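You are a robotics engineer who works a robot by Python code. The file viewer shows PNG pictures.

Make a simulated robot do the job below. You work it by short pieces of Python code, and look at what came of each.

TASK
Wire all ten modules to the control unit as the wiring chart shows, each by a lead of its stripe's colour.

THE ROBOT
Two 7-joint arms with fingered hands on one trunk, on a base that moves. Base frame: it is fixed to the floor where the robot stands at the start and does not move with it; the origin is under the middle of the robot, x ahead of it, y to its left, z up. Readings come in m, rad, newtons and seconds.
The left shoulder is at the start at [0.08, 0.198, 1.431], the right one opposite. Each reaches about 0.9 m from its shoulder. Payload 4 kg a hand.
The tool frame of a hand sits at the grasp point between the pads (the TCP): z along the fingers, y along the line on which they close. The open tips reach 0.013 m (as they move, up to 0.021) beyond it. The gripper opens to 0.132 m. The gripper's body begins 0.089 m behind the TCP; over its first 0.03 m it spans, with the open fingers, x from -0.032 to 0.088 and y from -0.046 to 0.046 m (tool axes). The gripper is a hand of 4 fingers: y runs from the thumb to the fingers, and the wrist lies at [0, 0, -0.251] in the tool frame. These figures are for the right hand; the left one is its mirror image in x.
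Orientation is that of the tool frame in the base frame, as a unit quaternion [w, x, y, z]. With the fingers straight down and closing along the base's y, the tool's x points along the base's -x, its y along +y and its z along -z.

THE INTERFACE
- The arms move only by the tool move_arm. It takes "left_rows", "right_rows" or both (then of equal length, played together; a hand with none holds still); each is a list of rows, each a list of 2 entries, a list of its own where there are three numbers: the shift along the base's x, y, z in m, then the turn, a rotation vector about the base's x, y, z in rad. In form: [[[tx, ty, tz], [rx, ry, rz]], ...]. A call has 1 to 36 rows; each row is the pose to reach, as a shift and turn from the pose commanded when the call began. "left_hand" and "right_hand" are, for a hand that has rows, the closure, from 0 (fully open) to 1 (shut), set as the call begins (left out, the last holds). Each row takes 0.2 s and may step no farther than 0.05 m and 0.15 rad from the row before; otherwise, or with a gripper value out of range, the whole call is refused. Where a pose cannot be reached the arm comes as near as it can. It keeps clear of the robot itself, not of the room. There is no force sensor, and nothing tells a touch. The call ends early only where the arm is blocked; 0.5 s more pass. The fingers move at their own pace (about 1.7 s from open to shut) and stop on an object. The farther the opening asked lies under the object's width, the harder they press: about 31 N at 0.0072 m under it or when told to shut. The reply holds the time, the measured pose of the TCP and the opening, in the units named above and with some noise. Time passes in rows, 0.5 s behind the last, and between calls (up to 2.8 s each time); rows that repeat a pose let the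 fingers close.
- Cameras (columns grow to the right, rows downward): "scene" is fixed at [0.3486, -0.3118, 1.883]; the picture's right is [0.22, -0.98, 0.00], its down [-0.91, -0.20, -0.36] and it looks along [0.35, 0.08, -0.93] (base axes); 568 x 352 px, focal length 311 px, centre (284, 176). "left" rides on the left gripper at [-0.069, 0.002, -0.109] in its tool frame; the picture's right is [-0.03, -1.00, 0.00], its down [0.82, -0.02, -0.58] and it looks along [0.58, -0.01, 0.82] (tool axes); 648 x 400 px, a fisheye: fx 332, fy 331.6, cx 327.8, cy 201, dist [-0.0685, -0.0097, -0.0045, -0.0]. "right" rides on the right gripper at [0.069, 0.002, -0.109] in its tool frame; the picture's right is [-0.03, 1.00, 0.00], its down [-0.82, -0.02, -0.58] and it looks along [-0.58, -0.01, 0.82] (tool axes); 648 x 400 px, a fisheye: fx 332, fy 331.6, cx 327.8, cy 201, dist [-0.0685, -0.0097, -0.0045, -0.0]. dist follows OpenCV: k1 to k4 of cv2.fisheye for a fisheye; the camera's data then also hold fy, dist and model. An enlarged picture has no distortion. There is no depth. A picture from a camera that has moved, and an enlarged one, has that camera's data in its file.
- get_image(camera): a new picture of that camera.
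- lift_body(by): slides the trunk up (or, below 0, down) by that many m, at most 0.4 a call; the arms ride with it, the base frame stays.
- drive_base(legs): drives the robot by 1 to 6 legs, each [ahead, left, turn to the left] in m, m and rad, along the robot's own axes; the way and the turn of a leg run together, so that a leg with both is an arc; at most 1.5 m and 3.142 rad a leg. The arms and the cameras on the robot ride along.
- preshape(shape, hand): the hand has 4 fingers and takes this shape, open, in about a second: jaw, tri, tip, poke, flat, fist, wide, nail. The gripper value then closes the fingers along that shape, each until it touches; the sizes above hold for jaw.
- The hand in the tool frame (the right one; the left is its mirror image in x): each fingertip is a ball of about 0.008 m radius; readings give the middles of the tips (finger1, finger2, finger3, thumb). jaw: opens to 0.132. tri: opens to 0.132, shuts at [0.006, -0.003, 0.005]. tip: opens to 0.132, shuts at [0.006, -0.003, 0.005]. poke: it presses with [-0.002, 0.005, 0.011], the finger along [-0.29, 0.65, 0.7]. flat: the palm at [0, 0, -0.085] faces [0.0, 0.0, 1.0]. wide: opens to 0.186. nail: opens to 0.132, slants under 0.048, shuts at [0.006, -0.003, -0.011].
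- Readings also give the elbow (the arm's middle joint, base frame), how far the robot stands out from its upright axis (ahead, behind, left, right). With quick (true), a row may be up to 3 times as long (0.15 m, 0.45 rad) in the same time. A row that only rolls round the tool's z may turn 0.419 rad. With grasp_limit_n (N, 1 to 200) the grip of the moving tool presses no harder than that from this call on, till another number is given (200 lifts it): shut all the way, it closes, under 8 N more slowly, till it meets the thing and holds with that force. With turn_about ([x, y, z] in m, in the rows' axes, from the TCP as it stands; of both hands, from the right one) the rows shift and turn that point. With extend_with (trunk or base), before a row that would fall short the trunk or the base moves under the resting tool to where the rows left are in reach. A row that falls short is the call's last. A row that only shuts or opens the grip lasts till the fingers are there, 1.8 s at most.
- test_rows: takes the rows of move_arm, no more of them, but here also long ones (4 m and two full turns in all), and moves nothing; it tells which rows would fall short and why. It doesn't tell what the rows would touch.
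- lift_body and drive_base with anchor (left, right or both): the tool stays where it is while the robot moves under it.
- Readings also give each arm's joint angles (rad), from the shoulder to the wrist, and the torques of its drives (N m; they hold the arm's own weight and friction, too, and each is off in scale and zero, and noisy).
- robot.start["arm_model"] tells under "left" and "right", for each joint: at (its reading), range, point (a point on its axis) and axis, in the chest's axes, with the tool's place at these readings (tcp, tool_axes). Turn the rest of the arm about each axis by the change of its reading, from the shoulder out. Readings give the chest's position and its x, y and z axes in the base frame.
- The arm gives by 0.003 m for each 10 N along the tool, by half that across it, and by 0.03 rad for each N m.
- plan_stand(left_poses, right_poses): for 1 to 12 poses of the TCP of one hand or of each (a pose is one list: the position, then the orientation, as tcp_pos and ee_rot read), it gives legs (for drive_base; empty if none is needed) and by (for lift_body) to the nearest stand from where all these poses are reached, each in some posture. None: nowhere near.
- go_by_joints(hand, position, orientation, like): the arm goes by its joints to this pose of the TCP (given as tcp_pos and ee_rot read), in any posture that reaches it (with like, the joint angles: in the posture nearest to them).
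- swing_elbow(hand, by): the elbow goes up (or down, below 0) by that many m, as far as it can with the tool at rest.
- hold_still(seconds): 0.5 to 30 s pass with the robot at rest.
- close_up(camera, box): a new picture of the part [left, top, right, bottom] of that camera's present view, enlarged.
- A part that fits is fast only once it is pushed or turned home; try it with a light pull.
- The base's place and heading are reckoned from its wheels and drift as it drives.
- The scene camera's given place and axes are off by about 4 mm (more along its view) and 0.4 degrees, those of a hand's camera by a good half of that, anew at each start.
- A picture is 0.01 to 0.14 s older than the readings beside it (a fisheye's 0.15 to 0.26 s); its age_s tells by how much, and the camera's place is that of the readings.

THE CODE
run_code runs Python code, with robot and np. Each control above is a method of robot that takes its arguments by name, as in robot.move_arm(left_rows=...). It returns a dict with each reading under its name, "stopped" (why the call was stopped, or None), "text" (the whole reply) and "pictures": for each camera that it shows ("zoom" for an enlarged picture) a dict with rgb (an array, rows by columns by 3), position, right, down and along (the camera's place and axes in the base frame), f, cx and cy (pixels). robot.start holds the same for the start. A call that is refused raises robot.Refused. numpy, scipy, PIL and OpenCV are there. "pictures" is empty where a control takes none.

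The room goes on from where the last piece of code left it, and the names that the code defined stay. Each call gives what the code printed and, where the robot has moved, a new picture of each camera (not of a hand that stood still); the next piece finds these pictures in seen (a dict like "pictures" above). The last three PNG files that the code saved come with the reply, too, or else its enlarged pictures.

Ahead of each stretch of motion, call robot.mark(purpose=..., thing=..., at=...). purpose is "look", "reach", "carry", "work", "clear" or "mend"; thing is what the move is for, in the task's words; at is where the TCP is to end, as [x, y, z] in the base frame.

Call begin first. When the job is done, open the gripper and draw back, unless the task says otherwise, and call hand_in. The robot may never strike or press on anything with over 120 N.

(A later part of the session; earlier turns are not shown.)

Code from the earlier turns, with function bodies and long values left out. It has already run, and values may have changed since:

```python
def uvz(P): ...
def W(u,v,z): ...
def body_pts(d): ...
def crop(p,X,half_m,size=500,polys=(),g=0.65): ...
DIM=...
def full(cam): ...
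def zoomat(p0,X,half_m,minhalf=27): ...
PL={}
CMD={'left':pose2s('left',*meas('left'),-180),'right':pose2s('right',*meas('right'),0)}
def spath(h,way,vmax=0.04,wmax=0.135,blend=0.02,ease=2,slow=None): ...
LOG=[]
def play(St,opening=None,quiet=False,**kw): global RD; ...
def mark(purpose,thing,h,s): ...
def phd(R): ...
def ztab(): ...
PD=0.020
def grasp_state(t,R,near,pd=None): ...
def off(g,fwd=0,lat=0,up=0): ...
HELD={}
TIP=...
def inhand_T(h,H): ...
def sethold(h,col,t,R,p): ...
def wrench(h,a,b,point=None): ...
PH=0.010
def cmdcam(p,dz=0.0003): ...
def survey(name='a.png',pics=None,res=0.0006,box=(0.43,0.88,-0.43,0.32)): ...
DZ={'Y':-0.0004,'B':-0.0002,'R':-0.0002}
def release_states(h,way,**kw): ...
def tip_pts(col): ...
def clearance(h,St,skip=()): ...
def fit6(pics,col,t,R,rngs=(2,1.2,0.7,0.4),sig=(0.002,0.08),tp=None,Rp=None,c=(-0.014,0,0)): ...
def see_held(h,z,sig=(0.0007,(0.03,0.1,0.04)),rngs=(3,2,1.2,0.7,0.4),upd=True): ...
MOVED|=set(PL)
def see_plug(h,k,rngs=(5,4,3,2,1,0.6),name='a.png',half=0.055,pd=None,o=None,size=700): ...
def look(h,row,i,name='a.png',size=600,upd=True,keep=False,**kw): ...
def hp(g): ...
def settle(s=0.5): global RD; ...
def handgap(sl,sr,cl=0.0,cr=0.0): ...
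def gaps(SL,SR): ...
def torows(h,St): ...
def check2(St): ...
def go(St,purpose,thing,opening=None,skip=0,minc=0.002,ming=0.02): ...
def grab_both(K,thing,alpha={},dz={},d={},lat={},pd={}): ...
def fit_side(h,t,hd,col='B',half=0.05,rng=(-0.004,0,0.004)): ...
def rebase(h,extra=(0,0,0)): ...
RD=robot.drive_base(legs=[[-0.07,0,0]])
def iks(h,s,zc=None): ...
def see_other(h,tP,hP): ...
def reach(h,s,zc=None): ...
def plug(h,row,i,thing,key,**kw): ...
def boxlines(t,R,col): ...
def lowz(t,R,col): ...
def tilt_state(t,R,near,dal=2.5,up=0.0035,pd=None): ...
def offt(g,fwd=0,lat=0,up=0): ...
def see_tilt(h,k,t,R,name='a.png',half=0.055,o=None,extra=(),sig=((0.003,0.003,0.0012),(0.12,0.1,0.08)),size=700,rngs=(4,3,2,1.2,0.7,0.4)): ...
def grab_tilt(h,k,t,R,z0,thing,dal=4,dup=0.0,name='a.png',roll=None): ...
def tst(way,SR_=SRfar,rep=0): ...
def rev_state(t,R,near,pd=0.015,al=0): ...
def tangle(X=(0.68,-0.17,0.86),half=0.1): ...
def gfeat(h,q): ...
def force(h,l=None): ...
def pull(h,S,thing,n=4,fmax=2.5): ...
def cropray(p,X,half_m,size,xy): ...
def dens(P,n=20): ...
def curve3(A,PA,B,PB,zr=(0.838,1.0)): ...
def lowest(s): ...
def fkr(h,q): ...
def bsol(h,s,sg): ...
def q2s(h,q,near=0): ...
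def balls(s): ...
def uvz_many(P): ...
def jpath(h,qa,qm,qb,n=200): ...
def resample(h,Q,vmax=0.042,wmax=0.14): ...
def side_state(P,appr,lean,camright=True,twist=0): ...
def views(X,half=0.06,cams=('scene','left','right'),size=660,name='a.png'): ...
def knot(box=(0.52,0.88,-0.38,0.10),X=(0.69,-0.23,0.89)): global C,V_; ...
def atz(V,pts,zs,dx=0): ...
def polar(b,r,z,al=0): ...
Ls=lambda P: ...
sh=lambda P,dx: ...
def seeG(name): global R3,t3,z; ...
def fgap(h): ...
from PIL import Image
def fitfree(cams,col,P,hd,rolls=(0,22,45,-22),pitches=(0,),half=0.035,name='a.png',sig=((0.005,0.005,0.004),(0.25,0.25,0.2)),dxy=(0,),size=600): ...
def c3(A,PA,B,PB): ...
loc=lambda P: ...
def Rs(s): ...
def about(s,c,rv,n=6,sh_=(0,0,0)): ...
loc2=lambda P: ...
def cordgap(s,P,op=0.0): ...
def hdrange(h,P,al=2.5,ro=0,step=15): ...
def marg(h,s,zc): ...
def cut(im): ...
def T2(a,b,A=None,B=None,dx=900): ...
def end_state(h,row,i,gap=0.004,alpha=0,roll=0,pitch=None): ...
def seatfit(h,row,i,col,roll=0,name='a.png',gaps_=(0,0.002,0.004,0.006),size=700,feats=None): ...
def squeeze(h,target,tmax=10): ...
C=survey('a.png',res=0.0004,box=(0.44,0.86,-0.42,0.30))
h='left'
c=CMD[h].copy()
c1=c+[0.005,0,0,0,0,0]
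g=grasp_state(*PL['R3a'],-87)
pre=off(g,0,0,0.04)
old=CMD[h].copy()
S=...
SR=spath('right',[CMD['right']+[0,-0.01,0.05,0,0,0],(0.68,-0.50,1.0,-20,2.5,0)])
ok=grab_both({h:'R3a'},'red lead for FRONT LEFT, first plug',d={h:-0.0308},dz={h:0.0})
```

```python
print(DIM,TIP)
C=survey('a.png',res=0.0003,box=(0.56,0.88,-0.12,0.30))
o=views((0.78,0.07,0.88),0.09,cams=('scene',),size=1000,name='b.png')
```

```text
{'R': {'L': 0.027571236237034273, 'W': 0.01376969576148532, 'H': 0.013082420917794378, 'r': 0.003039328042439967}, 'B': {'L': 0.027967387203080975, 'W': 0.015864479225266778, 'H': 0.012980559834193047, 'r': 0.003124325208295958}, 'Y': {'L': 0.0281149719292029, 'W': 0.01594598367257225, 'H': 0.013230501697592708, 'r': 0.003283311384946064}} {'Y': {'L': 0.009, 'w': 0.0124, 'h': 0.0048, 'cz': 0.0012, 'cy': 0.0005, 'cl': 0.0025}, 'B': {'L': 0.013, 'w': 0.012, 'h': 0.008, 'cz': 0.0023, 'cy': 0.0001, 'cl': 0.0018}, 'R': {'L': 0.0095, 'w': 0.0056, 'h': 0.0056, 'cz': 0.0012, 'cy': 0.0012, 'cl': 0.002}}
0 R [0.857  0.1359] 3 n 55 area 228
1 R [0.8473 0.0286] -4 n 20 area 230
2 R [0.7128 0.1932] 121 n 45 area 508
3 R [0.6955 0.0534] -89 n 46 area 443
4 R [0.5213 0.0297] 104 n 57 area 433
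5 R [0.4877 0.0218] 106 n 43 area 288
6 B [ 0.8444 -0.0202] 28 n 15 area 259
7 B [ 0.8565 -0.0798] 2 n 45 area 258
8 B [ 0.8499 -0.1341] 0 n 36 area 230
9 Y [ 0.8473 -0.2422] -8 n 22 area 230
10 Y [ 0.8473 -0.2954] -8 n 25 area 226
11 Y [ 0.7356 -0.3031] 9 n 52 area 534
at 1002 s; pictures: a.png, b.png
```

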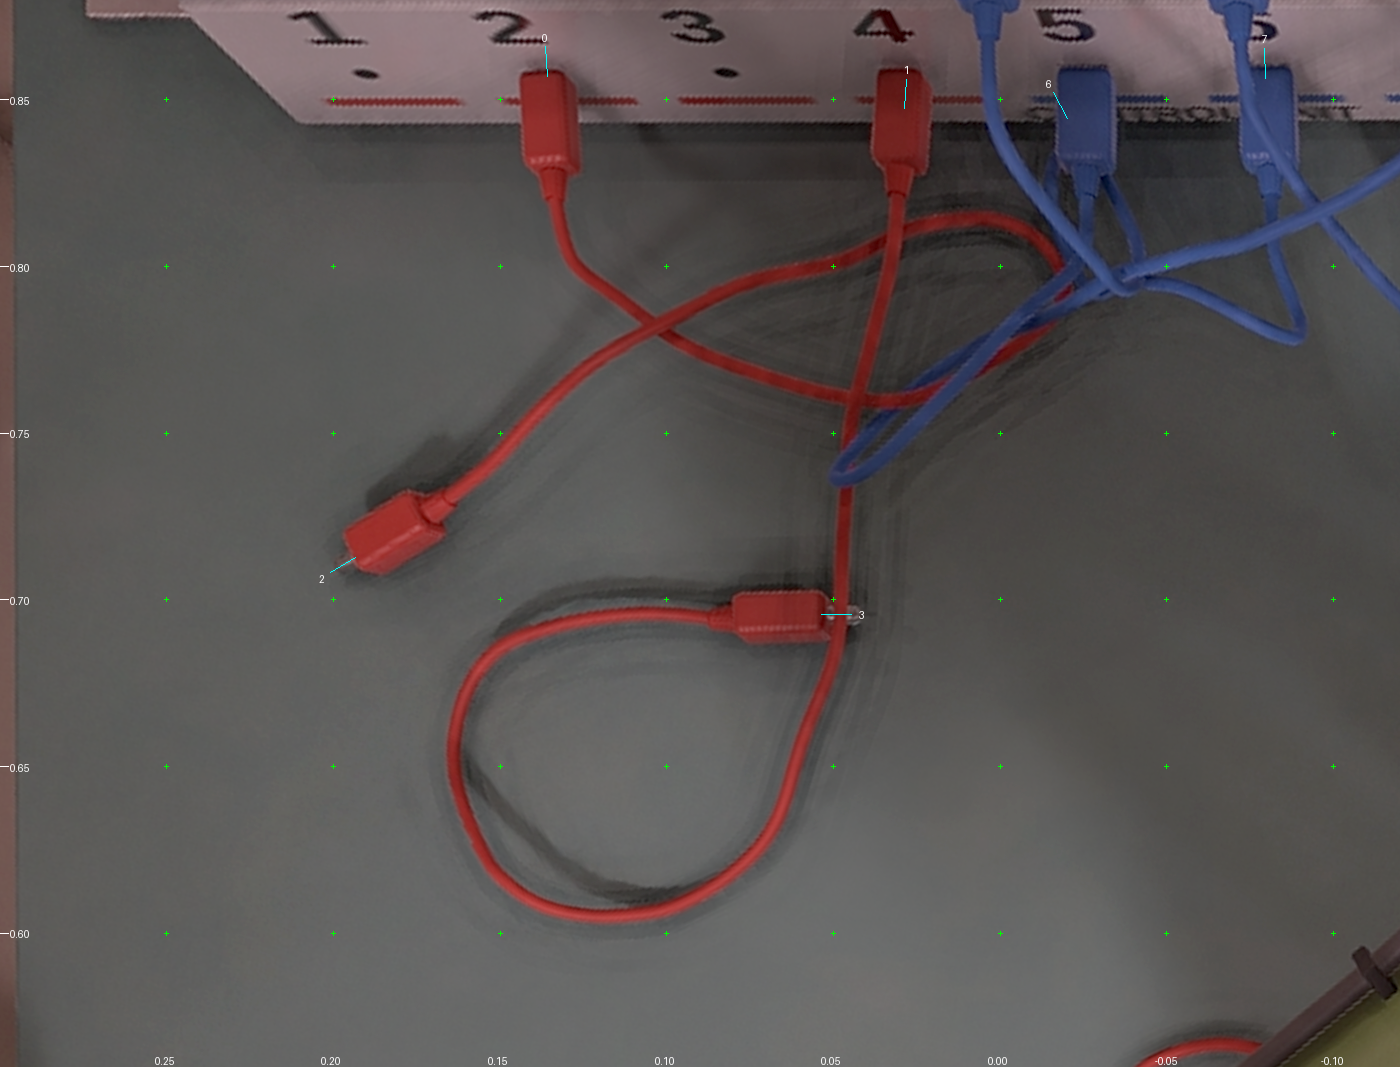

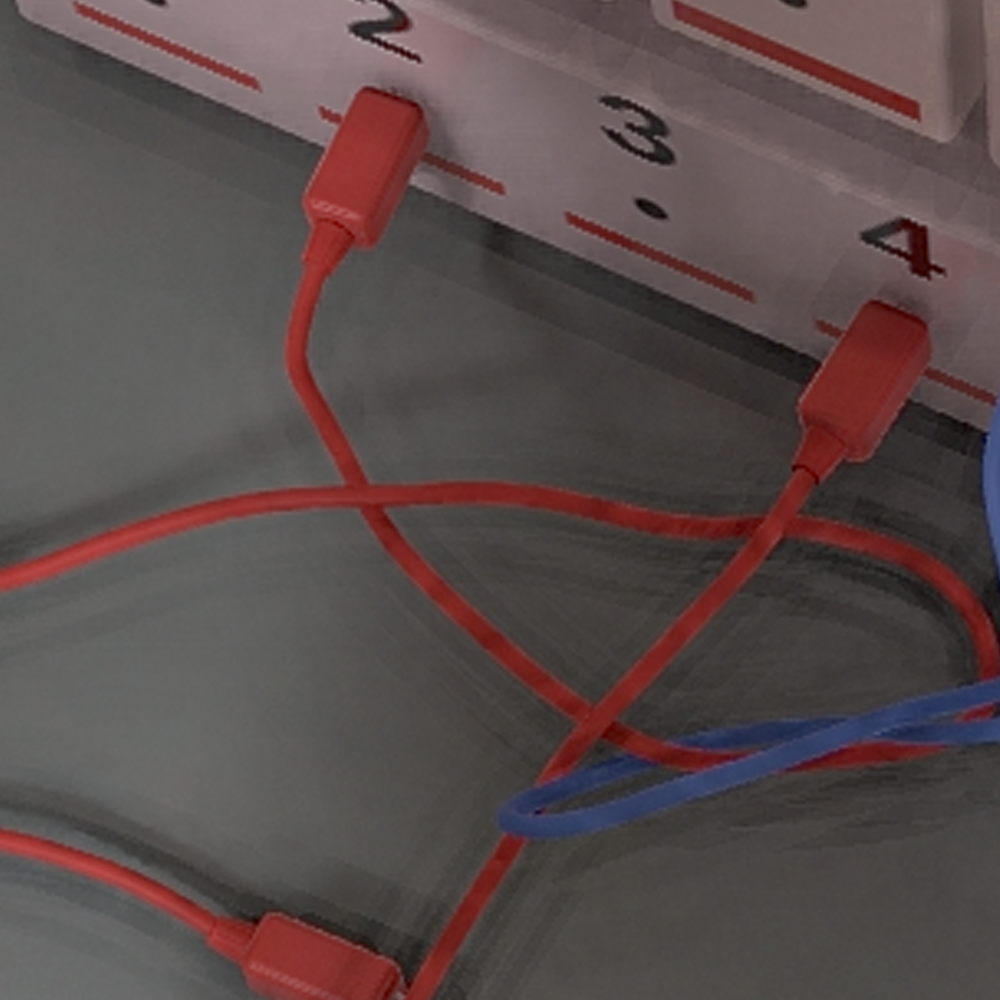

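```python
c=CMD[h].copy();s=end_state(h,0,3,gap=0.004,alpha=4.5);print(s.round(4))
S=spath(h,[c+[0.003,0.003,0.03,0,0,0],(0.615,-0.19,0.925,-65,3,0),(0.645,-0.08,0.958,-40,3,0),(0.66,0.035,0.962,-12,3,0),(0.715,0.10,0.95,0,4,0),(0.785,0.085,0.918,0,4.5,0),s+[-0.008,0.002,0.008,0,0,0],s],vmax=0.028,blend=0.015,slow=(0.008,0.004))
print(len(S),clearance(h,S))
n1=int(np.argmin(np.linalg.norm(S[:,:3]-[0.715,0.10,0.95],axis=1)))+1
ok=go({h:S[:n1]},'carry','red lead for FRONT LEFT, to port 3');print(force(h),fgap(h))
C=survey('a.png',res=0.0005,box=(0.44,0.88,-0.36,0.30))
```

```text
[ 0.8093  0.0706  0.8884  1.0152  4.4966 -0.0649]
23 (0.0059, (0, 2), 22, 2)
left t=1006.0 [0.724  0.097  0.9459] [0.2 4.  0.1] err mm [ 0.9 -0.6 -0.3] deg [ 0.3 -0.   0.1] w=6.4 q [-0.1   0.    0.67  1.34  2.13  2.53  0.67]
[-0.2  0.4  0. ] (np.float64(25.7), np.float64(21.6))
0 R [0.857  0.1358] 3 n 46 area 219
1 R [0.8472 0.0275] -8 n 26 area 233
2 R [0.6954 0.0535] -89 n 43 area 530
3 R [ 0.5468 -0.2525] -102 n 78 area 413
4 R [0.5322 0.0375] 115 n 72 area 435
5 R [0.488  0.0215] 104 n 49 area 430
6 B [ 0.8442 -0.0185] 32 n 14 area 270
7 B [ 0.8515 -0.0798] 3 n 41 area 245
8 B [ 0.8501 -0.1341] 0 n 34 area 229
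9 Y [ 0.8476 -0.2411] -4 n 23 area 222
10 Y [ 0.8472 -0.2953] -8 n 26 area 234
11 Y [ 0.7356 -0.303 ] 9 n 55 area 533
at 1008 s; pictures: scene, left, a.png
```

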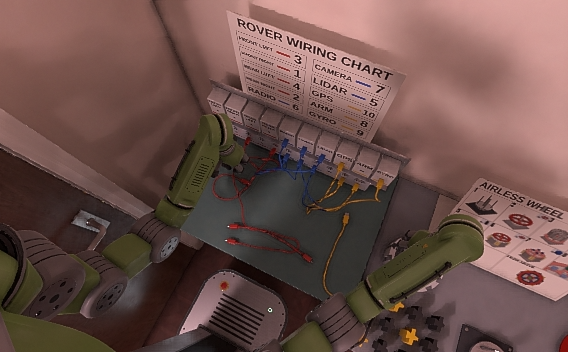

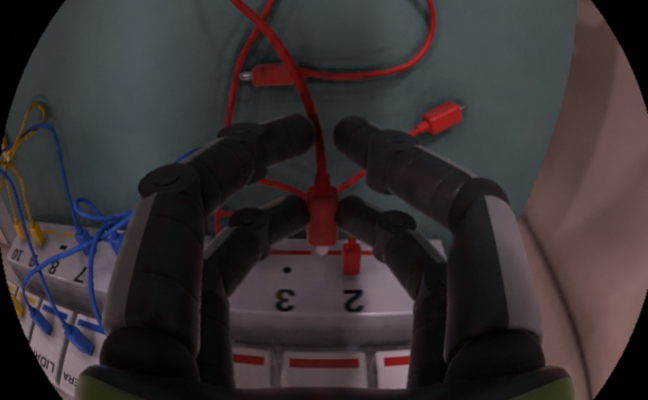

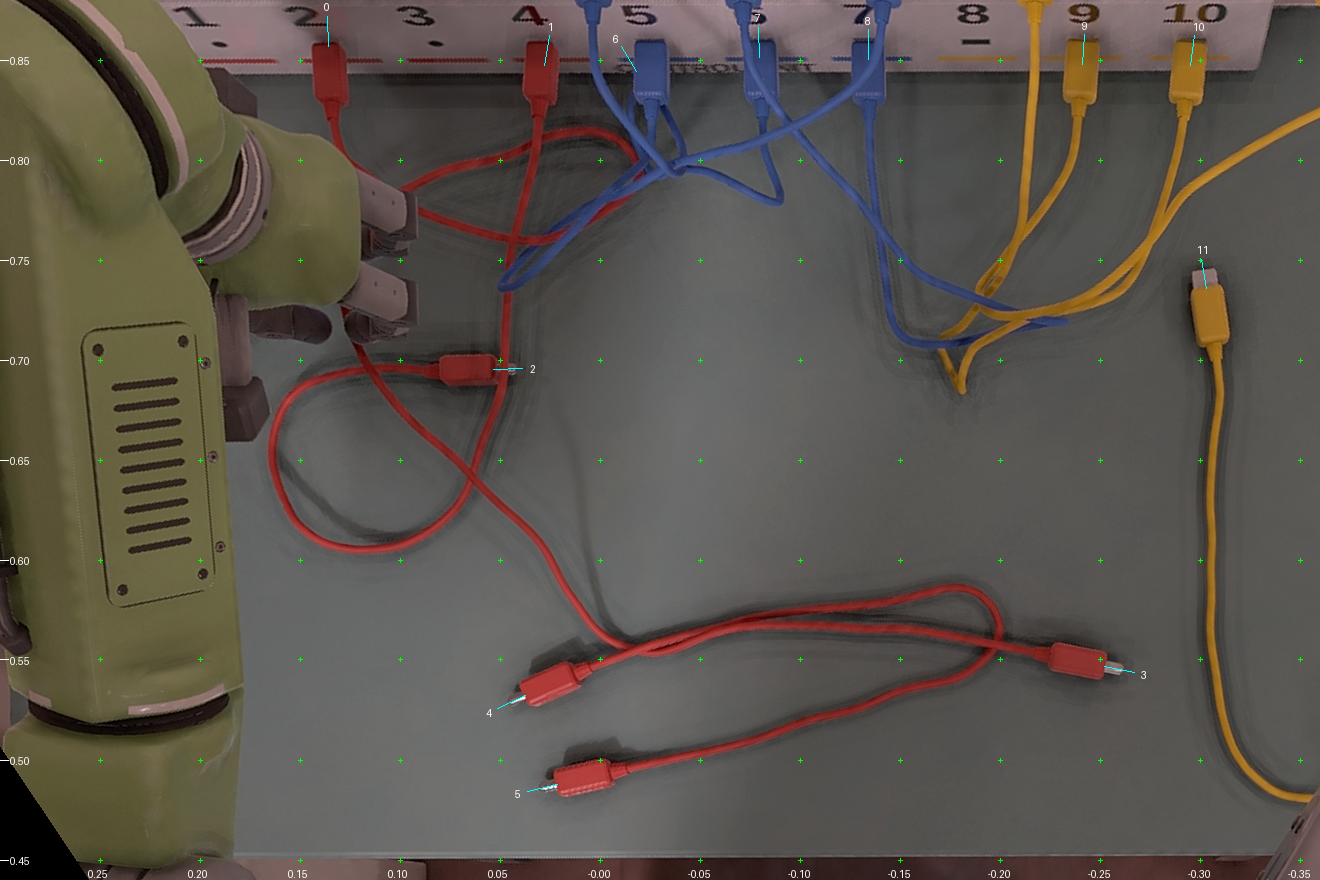

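```python
ok=go({h:S[n1:]},'carry','red lead for FRONT LEFT, to port 3');settle();print(force(h),fgap(h))
a,f,e=look(h,0,3)
```

```text
left t=1010.0 [0.8104 0.0707 0.8881] [ 1.1  4.4 -0.2] err mm [ 1.1  0.1 -0.3] deg [ 0.1 -0.1 -0.2] w=6.3 q [-0.14  0.42  0.29  1.05  2.44  2.07  1.03]
[ 0.3 -0.1  0.2] (np.float64(24.2), np.float64(21.6))
locate [0.4 0.5 0.6] +- [0.57 0.4  0.53] [-0.8 -0.8 -0. ] h0.3:16/0.4 h0.8:28/0.1
held [18.79 -0.35 -4.17  1.   -2.9  -0.28] n 59 res 0.56
tip: ahead -1.92 left 0.43 up 0.46 | front face: ahead -11.41 left 0.11 up 0.21 | yaw 1.9 pitch 1.5 roll -0.5
hand-CMD [ 2.2  0.  -0.3  0.1 -0.1 -0.1]
at 1010 s; pictures: scene, left, a.png
```

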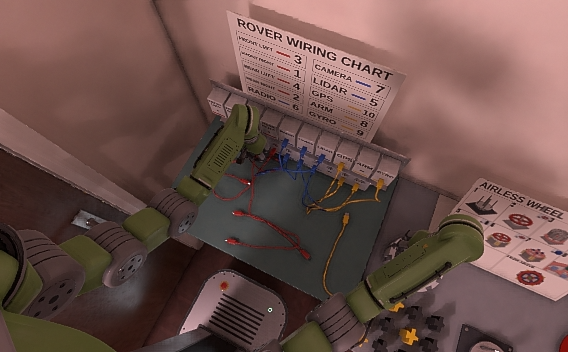

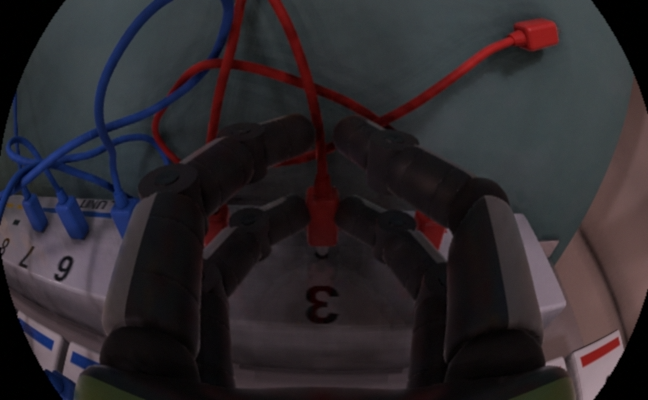

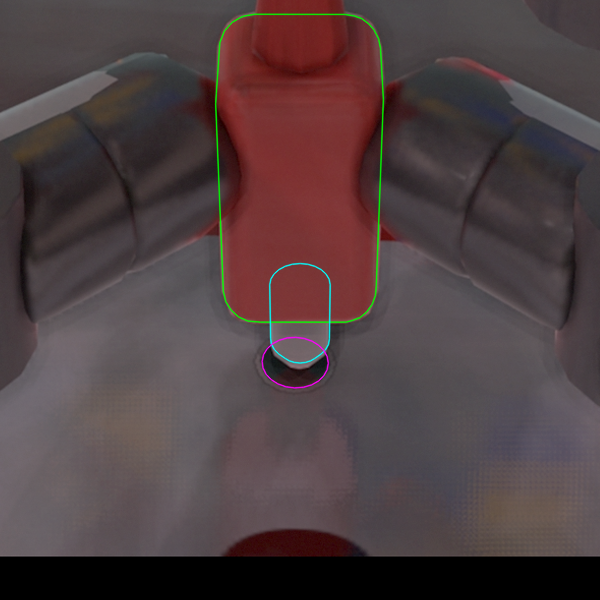

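```python
print(DZ)
ok=plug(h,0,3,'red lead for FRONT LEFT, plug into port 3','R3');print(fgap(h))
```

```text
{'Y': -0.0004, 'B': -0.0002, 'R': -0.0002}
mouth force [ 2.2 -0.5 -0.3]
locate [1.1 0.4 0. ] +- [0.57 0.4  0.53] [ 0.7 -0.7  0.7] h0.3:15/0.5 h0.8:28/0.1
held [18.34 -0.17 -4.15  1.52 -3.7  -0.53] n 57 res 0.68
tip: ahead 0.83 left -0.01 up -0.03 | front face: ahead -8.66 left -0.43 up -0.15 | yaw 2.6 pitch 0.7 roll -0.8
hand-CMD [ 0.3 -0.3  0.1  0.3 -0.1 -0. ]
NOT IN THE MOUTH
{'Y3': [(0, 10), (1, 8)], 'B3': [(0, 7), (1, 6)], 'R1': [(0, 2)], 'Y1': [], 'Y2': [(0, 9), (1, 10)], 'B2': [(0, 5), (1, 7)], 'B1': [(0, 6), (1, 5)], 'R4': [(0, 4)]}
(np.float64(23.7), np.float64(21.6))
at 1012 s; pictures: scene, left, a.png
```

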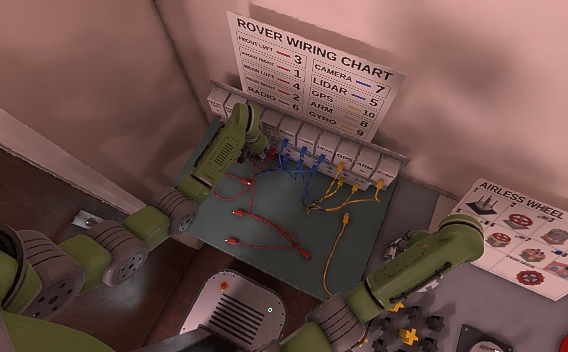

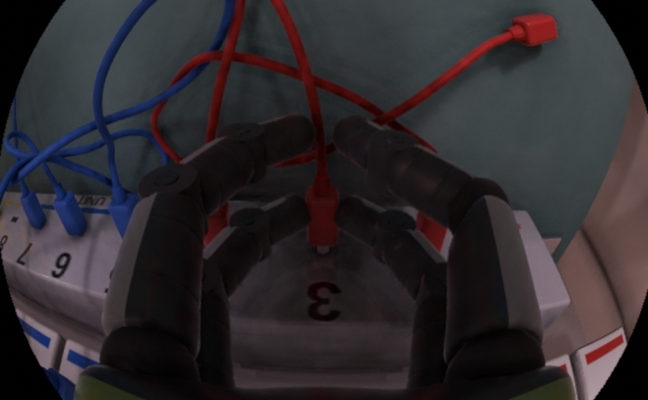

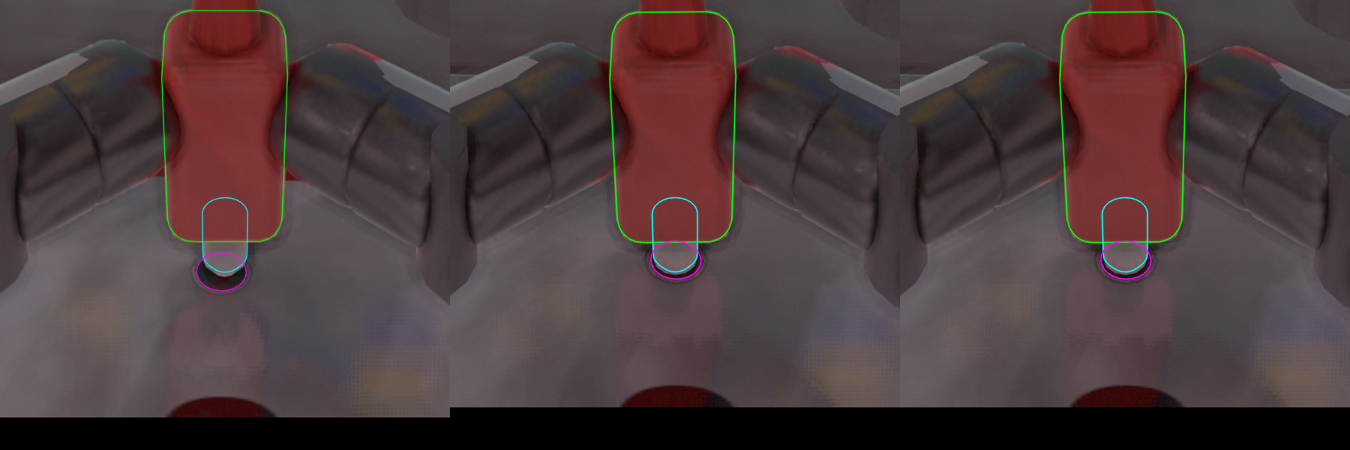

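```python
ok=plug(h,0,3,'red lead for FRONT LEFT, plug into port 3','R3',stage=1,pressd=0.0085);print(fgap(h))
```

```text
push force [13.8 -0.8 -1.2]
locate [0.1 0.  0.1] +- [0.81 1.09 0.81] [-0.1 -0.1  0.2] h0.8:28/0.1
held [16.62 -0.87 -4.55 -0.66 -3.82 -1.31] n 52 res 1.07
tip: ahead 10.04 left 0.40 up -1.25 | front face: ahead 0.54 left 0.34 up -1.25 | yaw 0.4 pitch 0.0 roll -1.5
hand-CMD [-6.  -0.1 -0.9  0.2 -0.6 -0.2]
label shift left 0.4 up -0.1 match 0.94
gap mm 0.56 (raw 0.65)
locate [0.7 0.1 0.5] +- [0.81 1.09 0.81] [-0.7 -0.8  1.2] h0.8:28/0.1
held [16.19 -1.19 -4.87 -0.84 -5.51 -1.42] n 53 res 0.66
tip: ahead 8.83 left 0.81 up -0.68 | front face: ahead -0.67 left 0.78 up -0.53 | yaw 0.2 pitch -0.9 roll -1.5
hand-CMD [ 4.1  0.7 -0.1  0.2  0.1 -0.1]
label shift left 0.9 up -0.5 match 0.93
gap mm 0.70 (raw 1.18)
pull force [-7.   1.1  1.8]
SEATED 0 3
{'Y3': [(0, 10), (1, 8)], 'B3': [(0, 7), (1, 6)], 'R1': [(0, 2)], 'Y1': [], 'Y2': [(0, 9), (1, 10)], 'B2': [(0, 5), (1, 7)], 'B1': [(0, 6), (1, 5)], 'R4': [(0, 4)], 'R3': [(0, 3)]}
(np.float64(23.4), np.float64(21.6))
at 1015 s; pictures: scene, left, a.png
```

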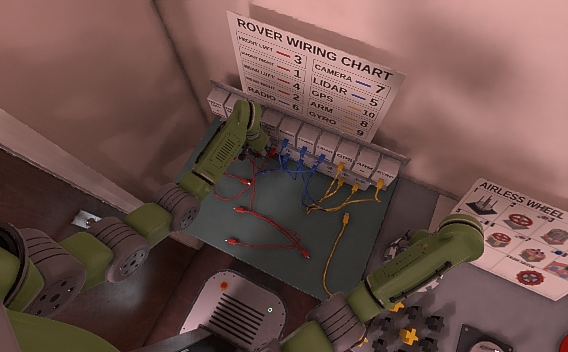

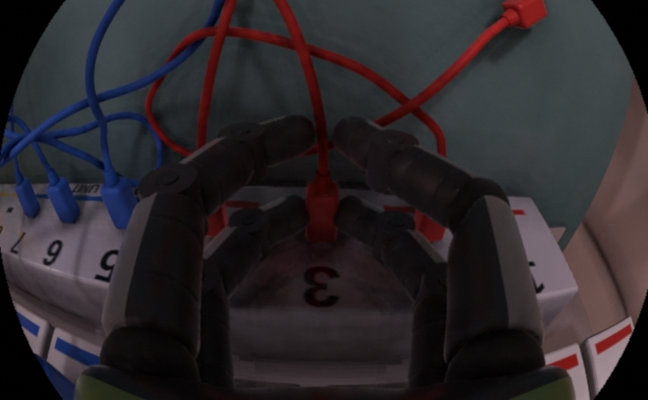

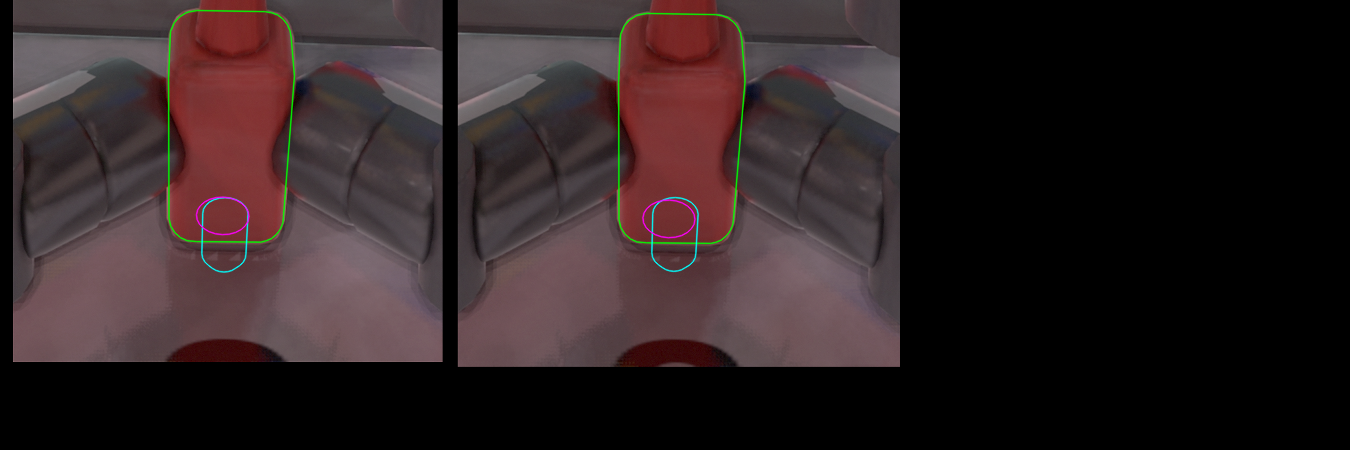

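```python
C=survey('a.png',res=0.0005,box=(0.44,0.88,-0.36,0.30))
o=views((0.715,0.18,0.85),0.04,cams=('left','scene'),size=700,name='b.png')
```

```text
0 R [0.8453 0.0266] -8 n 21 area 291
1 R [0.6955 0.0519] -88 n 64 area 448
2 R [0.594 0.048] 106 n 56 area 456
3 R [ 0.5556 -0.2395] -112 n 76 area 420
4 R [0.4878 0.0215] 104 n 54 area 423
5 B [ 0.8559 -0.0255] 0 n 38 area 244
6 B [ 0.8509 -0.0799] 3 n 41 area 245
7 B [ 0.8497 -0.1341] 0 n 35 area 234
8 Y [ 0.8475 -0.2422] -8 n 20 area 224
9 Y [ 0.8473 -0.2953] -8 n 21 area 230
10 Y [ 0.7356 -0.3028] 9 n 51 area 531
at 1015 s; pictures: a.png, b.png
```

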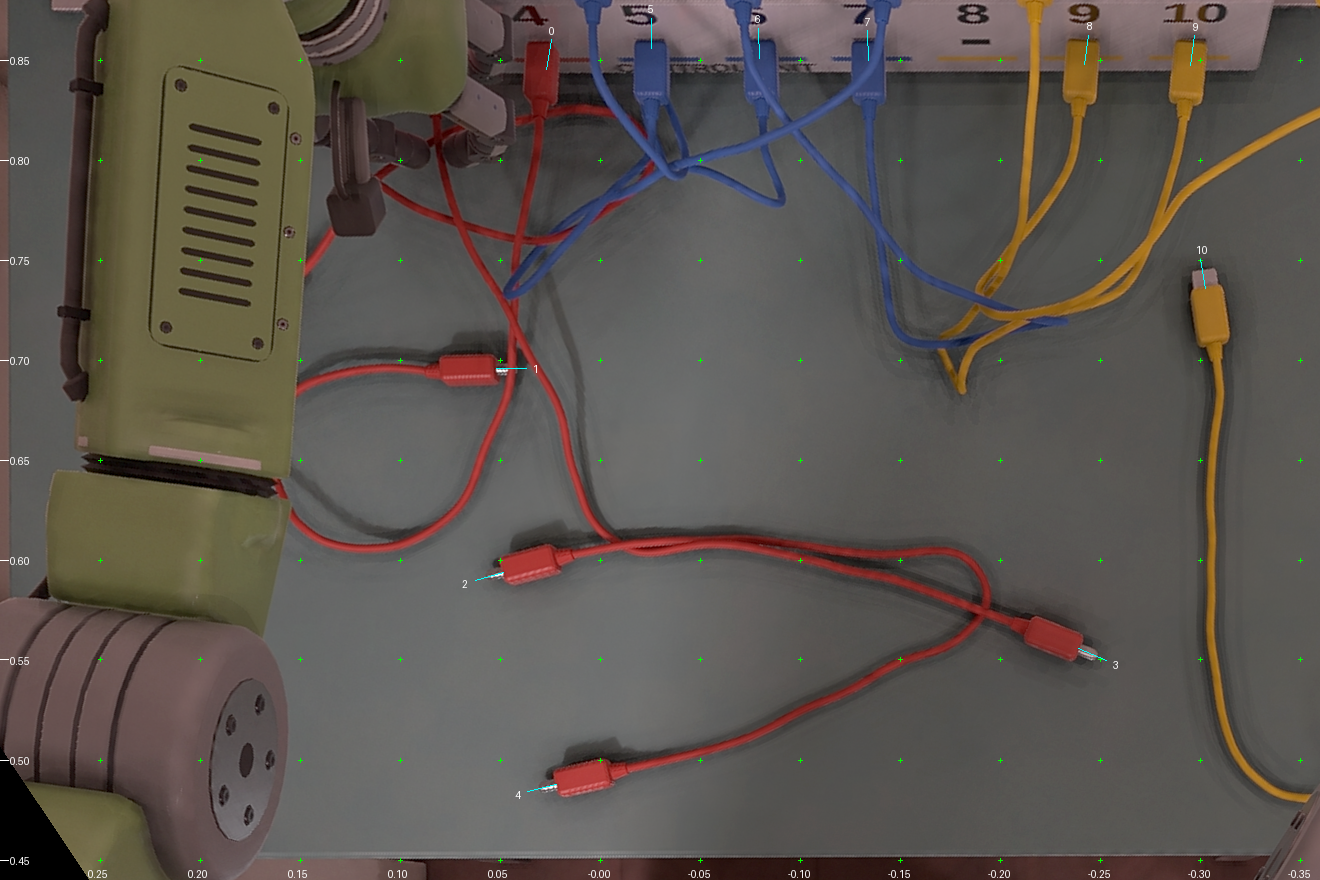

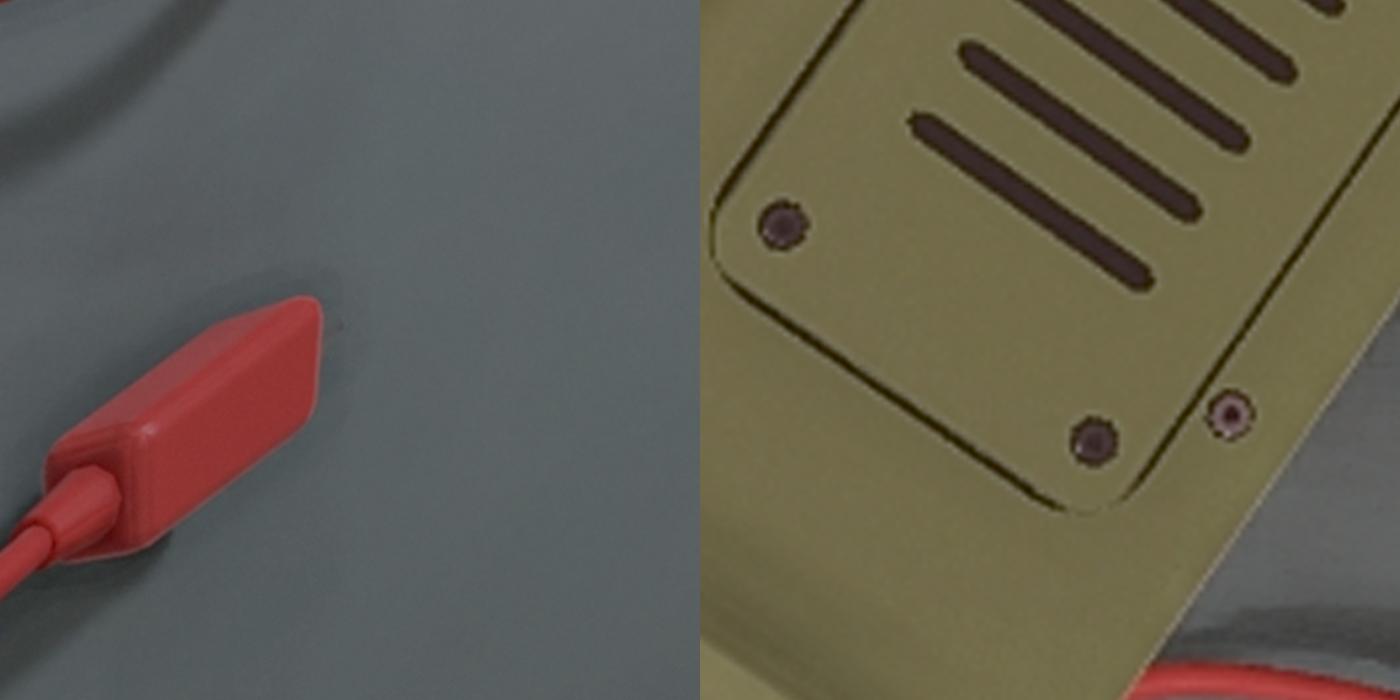

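```python
PL['R4b']=(C[1]['t'],C[1]['R']);PL['R2a']=(C[2]['t'],C[2]['R']);PL['R3b']=(C[3]['t'],C[3]['R']);PL['R2b']=(C[4]['t'],C[4]['R'])
t,R=fitfree(['left'],'R',(0.725,0.168,0.848),128,rolls=(0,22,-22,45),pitches=(-8,),dxy=(-0.005,0,0.005),name='a.png')
print(hdrange('left',(0.73,0.165,0.85)))
g=tilt_state(t,R,120);print(g)
S=release_states(h,[(0.76,0.14,0.94,45,3,0),off(np.r_[g[:4],2.5,0],0,0,0.04)])
print(check2({h:S}))
```

```text
face [0.7132 0.1744 0.8463] ypr [122.6  23.    0.7] n 97 0.12 low 0.8
-180:0.79(q7 2.2) -165:0.59(q7 2.4) -150:0.46(q7 -1.9) -135:0.45(q7 -1.6) -120:0.45(q7 -1.4) -105:0.44(q7 -1.1) -90:0.52(q7 -2.5) -75:0.74(q7 -2.3) -60:0.85(q7 -2.1) -45:0.85(q7 -1.8) -30:0.85(q7 -1.5) -15:0.85(q7 -1.2) 0:0.85(q7 -1.0) 15:0.85(q7 -0.7) 30:0.85(q7 -0.4) 45:0.85(q7 -0.1) 60:0.85(q7 0.1) 75:0.85(q7 0.4) 90:0.82(q7 0.7) 105:0.82(q7 1.0) 120:0.81(q7 1.2) 135:0.80(q7 1.5) 150:0.80(q7 1.7) 165:0.81(q7 2.0)
[  0.7224   0.1601   0.8573 122.6457 -20.5124   0.7347]
every row is in reach
left fingertips at the last pose, as now bent (base frame): [[0.763, -0.032, 0.896], [0.751, 0.002, 0.897], [0.729, -0.006, 0.897], [0.742, -0.04, 0.896]]
at 1015 s; pictures: scene, a.png
```

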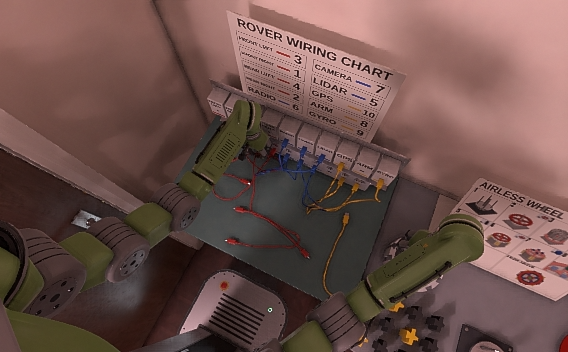

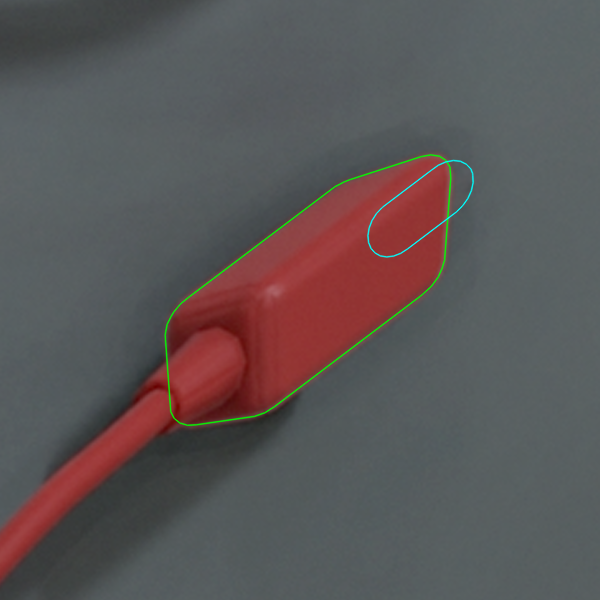

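```python
PL['R1a']=(t,R)
g=tilt_state(t,R,120,dal=11,up=0.0015);pre=offt(g,0,0,0.04);print(g,pre)
c=CMD[h].copy();c1=c+[0.003,0,0,0,0,0];CMD[h]=c1
S=np.r_[[c1,c1],spath(h,[c1+[-0.002,0,0.014,0,0,0],c1+[-0.015,0.008,0.045,3,0,0],(0.76,0.135,0.945,45,0,0),pre+[0.005,0,0.02,-15,2,0],pre],blend=0.012)];CMD[h]=c
print(len(S),clearance(h,S[4:]),clearance(h,[g]))
print(check2({h:np.r_[S,[g]]})[:100])
ok=go({h:S},'reach','red lead for REAR RIGHT, second plug',{h:0.0215},skip=4);settle()
t,R,z=see_tilt(h,'R1a',t,R)
```

```text
[  0.7228   0.1594   0.8555 122.6457 -12.0124   0.7347] [  0.7187   0.1667   0.8946 122.6457 -12.0124   0.7347]
21 (0.0247, 'rack', 0, 12) (0.0308, (0, 2), 0, 27)
every row is in reach
left fingertips at the last pose, as now bent (base frame): [[0.763, -0.032, 0
left t=1020.2 [0.7195 0.1667 0.8941] [122.9 -11.8   0.6] err mm [ 0.7 -0.  -0.5] deg [ 0.2  0.2 -0.1] w=21.2 q [0.13 0.24 0.17 1.51 2.48 2.33 2.79]
R1a [0.7132 0.1744 0.8463] ypr [122.6  23.    0.7] n 0 9.0 moved [0. 0. 0.] low 0.8 sd [3.  3.  1.2] [6.9 5.7 4.6]
at 1021 s; pictures: scene, left, a.png
```

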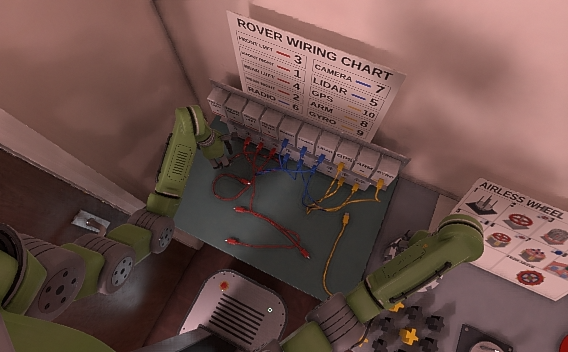

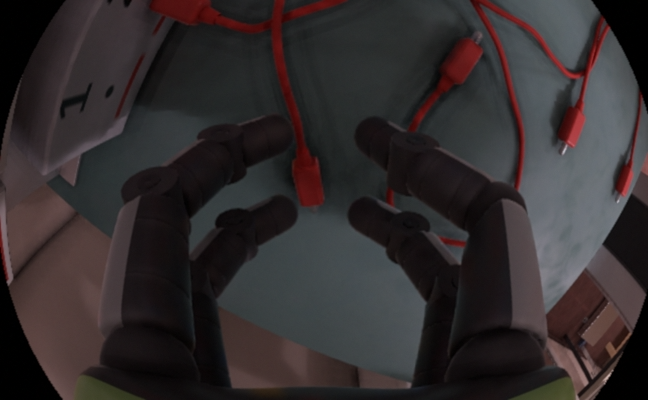

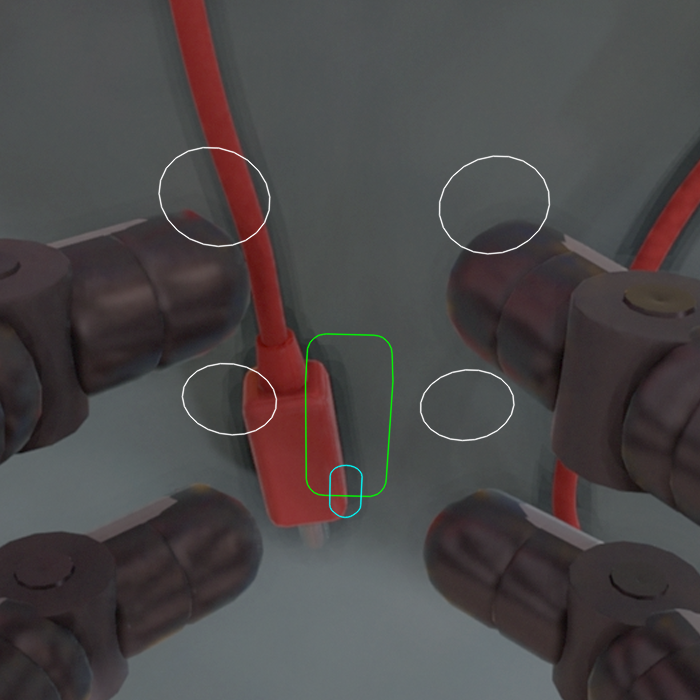

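```python
t,R=fitfree(['left','scene'],'R',(0.7245,0.173,0.850),130,rolls=(0,-10),pitches=(-10,-20),dxy=(-0.004,0,0.004),name='b.png')
t,R,z=see_tilt(h,'R1a',t,R)
g=tilt_state(t,R,120,dal=11,up=0.0015);print(g)
print(check2({h:[g]})[:200])
```

```text
face [0.7161 0.1816 0.8485] ypr [131.6  20.9   1.2] n 94 0.54 low 3.1
R1a [0.7162 0.1817 0.8484] ypr [131.1  20.8  -1.1] n 90 0.36 moved [ 0.1  0.1 -0. ] low 3.1 sd [0.1 0.4 1. ] [1.1 1.7 0.4]
[  0.7281   0.168    0.8569 131.0791  -9.7607  -1.1269]
left hand would fall short: row 1 (row 1: joint 7 at its end (1 is at the shoulder); short by 0.009 m and 0.035 rad; another posture of the arm reaches the last pose; with extend_with the robot looks
at 1021 s; pictures: scene, b.png, a.png
```

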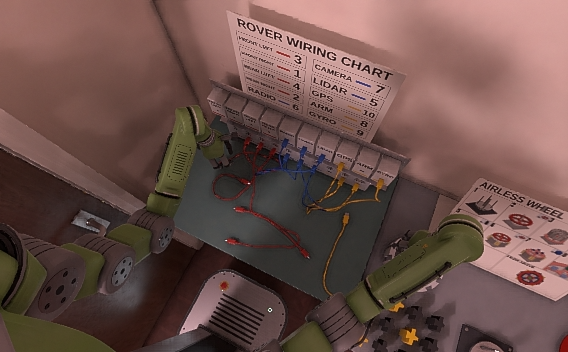

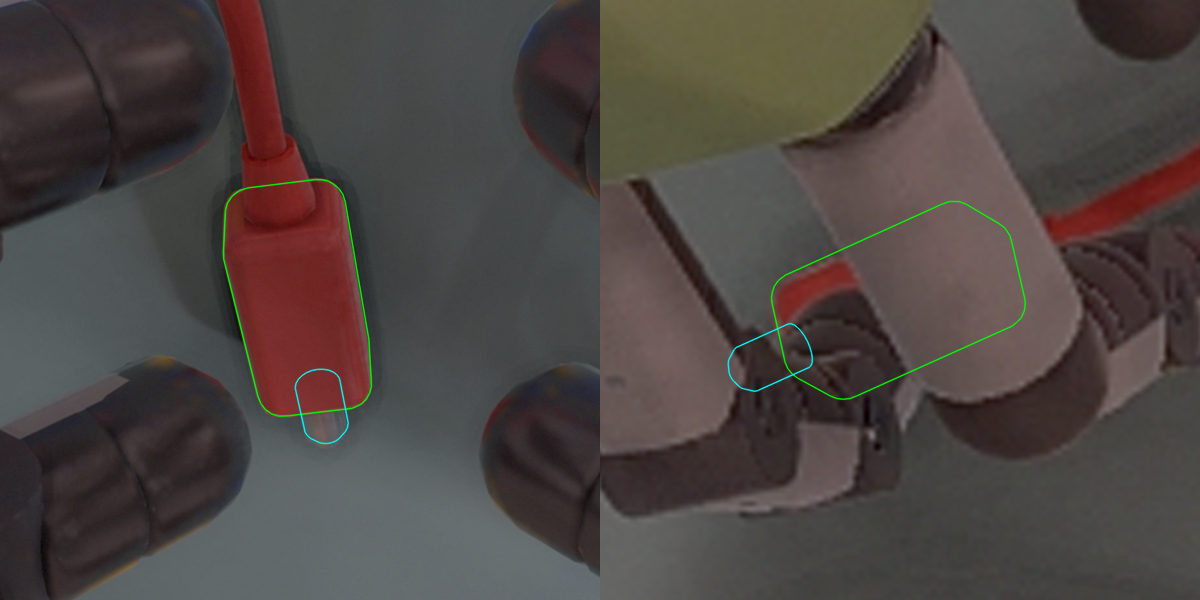

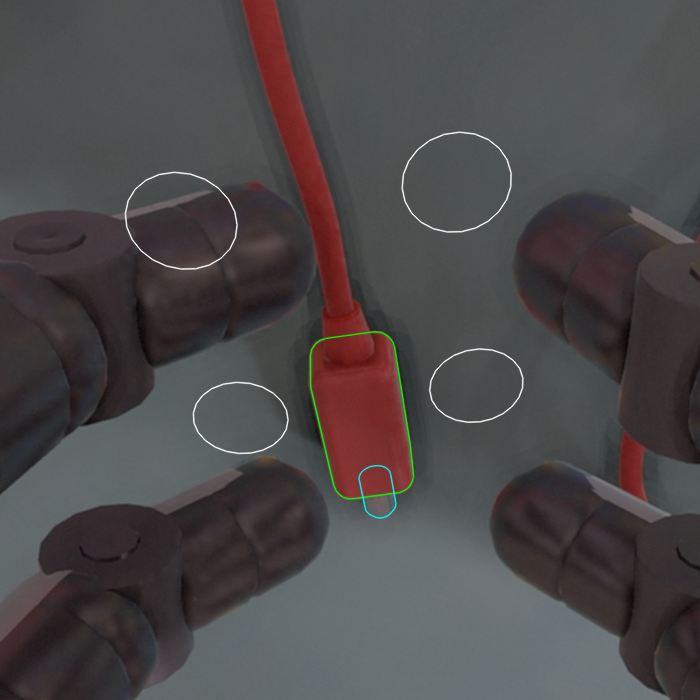

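```python
def ontable(t,R,col,z):
    d=t-np.array(z['position']);d/=np.linalg.norm(d);lo=lowz(t,R,col)-ztab();return t+d*(lo/-d[2])
t=ontable(t,R,'R',z);print(uvz(t).round(4))
for dal in (11,16,20):
  for hd in (131,129,127,125):
    g=tilt_state(t,R,120,dal=dal,up=0.0015);g[3]=hd;g[5]=0
    S=spath(h,[offt(g,0,0,0.016),g],vmax=0.016,blend=0.005,ease=0,slow=(0.012,0.005))
    print(dal,hd,g.round(4),check2({h:S})[:90].split('\n')[0])
```

```text
[0.7155 0.1829 0.8454]
11 131 [  0.7274   0.1692   0.8539 131.      -9.7607   0.    ] left hand would fall short: row 3, 4, 5 (row 3: joint 7 at its end (1 is at the shoulder);
11 129 [  0.7274   0.1692   0.8539 129.      -9.7607   0.    ] every row is in reach
11 127 [  0.7274   0.1692   0.8539 127.      -9.7607   0.    ] every row is in reach
11 125 [  0.7274   0.1692   0.8539 125.      -9.7607   0.    ] every row is in reach
16 131 [  0.7274   0.1692   0.8539 131.      -4.7607   0.    ] left hand would fall short: row 3, 4, 5 (row 3: joint 7 at its end (1 is at the shoulder);
16 129 [  0.7274   0.1692   0.8539 129.      -4.7607   0.    ] every row is in reach
16 127 [  0.7274   0.1692   0.8539 127.      -4.7607   0.    ] every row is in reach
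16 125 [  0.7274   0.1692   0.8539 125.      -4.7607   0.    ] every row is in reach
20 131 [  0.7274   0.1692   0.8539 131.      -0.7607   0.    ] left hand would fall short: row 4, 5 (row 4: joint 7 at its end (1 is at the shoulder); sh
20 129 [  0.7274   0.1692   0.8539 129.      -0.7607   0.    ] every row is in reach
20 127 [  0.7274   0.1692   0.8539 127.      -0.7607   0.    ] every row is in reach
20 125 [  0.7274   0.1692   0.8539 125.      -0.7607   0.    ] every row is in reach
at 1021 s; pictures: scene
```

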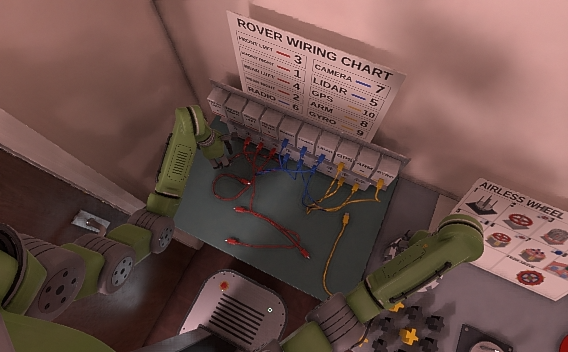

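```python
def grab_at(h,k,g,t,R,thing,name='a.png',sig=(0.0012,0.1),pre=0.016):
    col=k[0]
    S=spath(h,[offt(g,0,0,pre),g],vmax=0.016,blend=0.005,ease=0,slow=(0.012,0.005))
    mark('reach',thing,h,g);b=LOG[-1]
    if not play({h:S},quiet=True): return False
    F=wrench(h,b,LOG[-1])[0].round(1);print('landing force',F)
    if F[2]<-6: print('LANDED');return False
    play({h:[g]*3},{h:DIM[col]['W']-0.0075},quiet=True);print(wrench(h,b,LOG[-1])[0].round(1),fgap(h),(np.array(RD[h+'_fingertips'])[:,1]*1000).round(1))
    z=cmdcam(zoomat(cmdcam(full(h)),t-0.012*R[:,0],0.034))
    t2,R2,n,e,sd=fit6([z],col,t,R,(3,2,1.2,0.7,0.4),sig)
    sethold(h,col,t2,R2,z);print('first',inhand_T(h,HELD[h]),n,'low %.1f'%((lowz(t2,R2,col)-ztab())*1000))
    t6,R6=see_held(h,z,sig=(0.0007,(0.02,0.03,0.03)),rngs=(1.5,0.7,0.4))
    Image.fromarray(crop(z,t2-0.012*R2[:,0],0.034,600,[(t6+body_pts(DIM[col])@R6.T,(0,255,0),True),(t6+tip_pts(col)@R6.T,(0,255,255),True)])).save(name);MOVED.add(k);return True
g=tilt_state(t,R,120,dal=11,up=0.002);g[3]=128;g[5]=0
ok=grab_at(h,'R1a',g,t,R,'red lead for REAR RIGHT, second plug')
```

```text
landing force [ 1.1 -0.  -0.5]
[0.4 0.1 0.1] (np.float64(23.8), np.float64(8.4)) [  2.8  12.4 -11.4  -5.6]
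first [ 19.62  -0.15  -5.     1.1  -10.62  -0.41] 65 low 1.1
held [ 19.55  -0.15  -4.94   1.1  -10.75  -0.39] n 63 res 0.55
at 1024 s; pictures: scene, left, a.png
```

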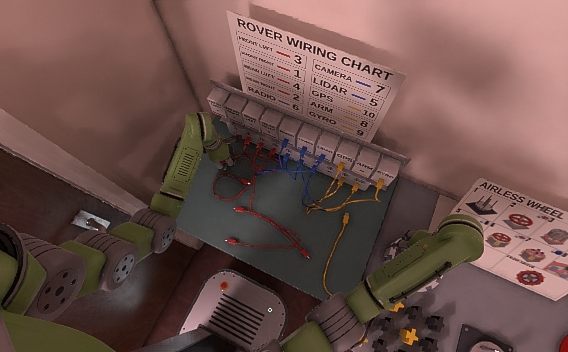

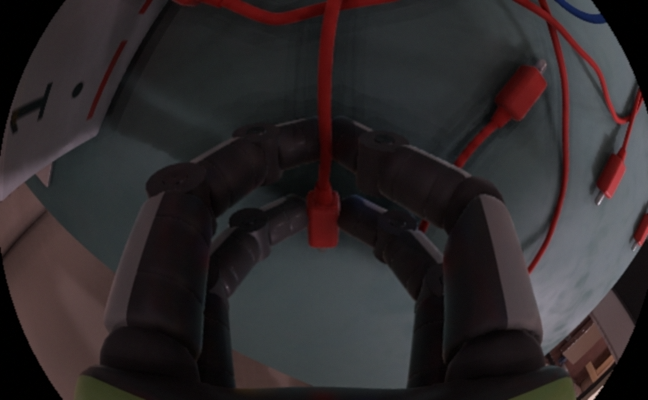

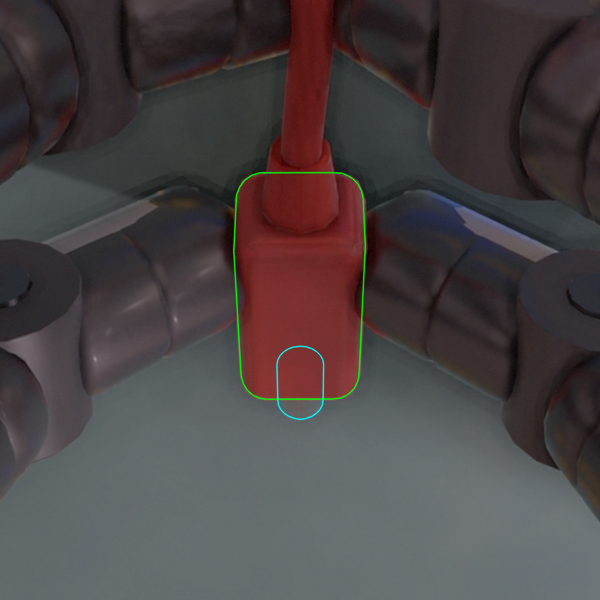

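```python
c=CMD[h].copy();s=end_state(h,1,4,gap=0.004,pitch=1.0);print(s.round(4))
S=spath(h,[c+[0.002,-0.002,0.025,-2,2,0],(0.735,0.145,0.925,100,0,0),(0.745,0.11,0.97,60,5,0),(0.76,0.07,0.997,20,10,0),s+[-0.022,0.004,0.004,0,0,0],s],vmax=0.028,blend=0.012,slow=(0.008,0.004))
print(len(S),clearance(h,S))
ok=go({h:S},'carry','red lead for REAR RIGHT, to its module')
if ok:
    settle();print(force(h),fgap(h));a,f,e=look(h,1,4)
```

```text
[ 0.8093  0.0369  0.9914 -0.9217 11.7509  0.2272]
21 (0.0149, (1, 5), 20, 10)
left t=1029.3 [0.8104 0.0367 0.991 ] [-0.9 11.5  0.2] err mm [ 1.1 -0.2 -0.4] deg [-0.  -0.2 -0. ] w=6.1 q [-0.21  0.28  0.58  1.18  2.24  2.32  0.9 ]
[-0.9  0.5 -0.5] (np.float64(24.1), np.float64(21.7))
locate [1.2 0.  0.6] +- [0.18 0.16 0.13] [0.4 0.6 0. ] h1.4:14/0.6 s1.1:28/0.0 h1.1:24/0.3 s1.7:17/0.0 s0.1:28/0.1 h0.1:24/0.3 s1.8:17/0.4
held [ 19.34  -0.61  -5.7    0.85 -12.19   0.23] n 53 res 0.56
tip: ahead -1.51 left -0.70 up -1.10 | front face: ahead -11.01 left -0.67 up -0.98 | yaw -0.1 pitch -0.7 roll 0.4
hand-CMD [ 1.8 -0.3 -0.5  0.1 -0.3  0.1]
at 1030 s; pictures: scene, left, a.png
```

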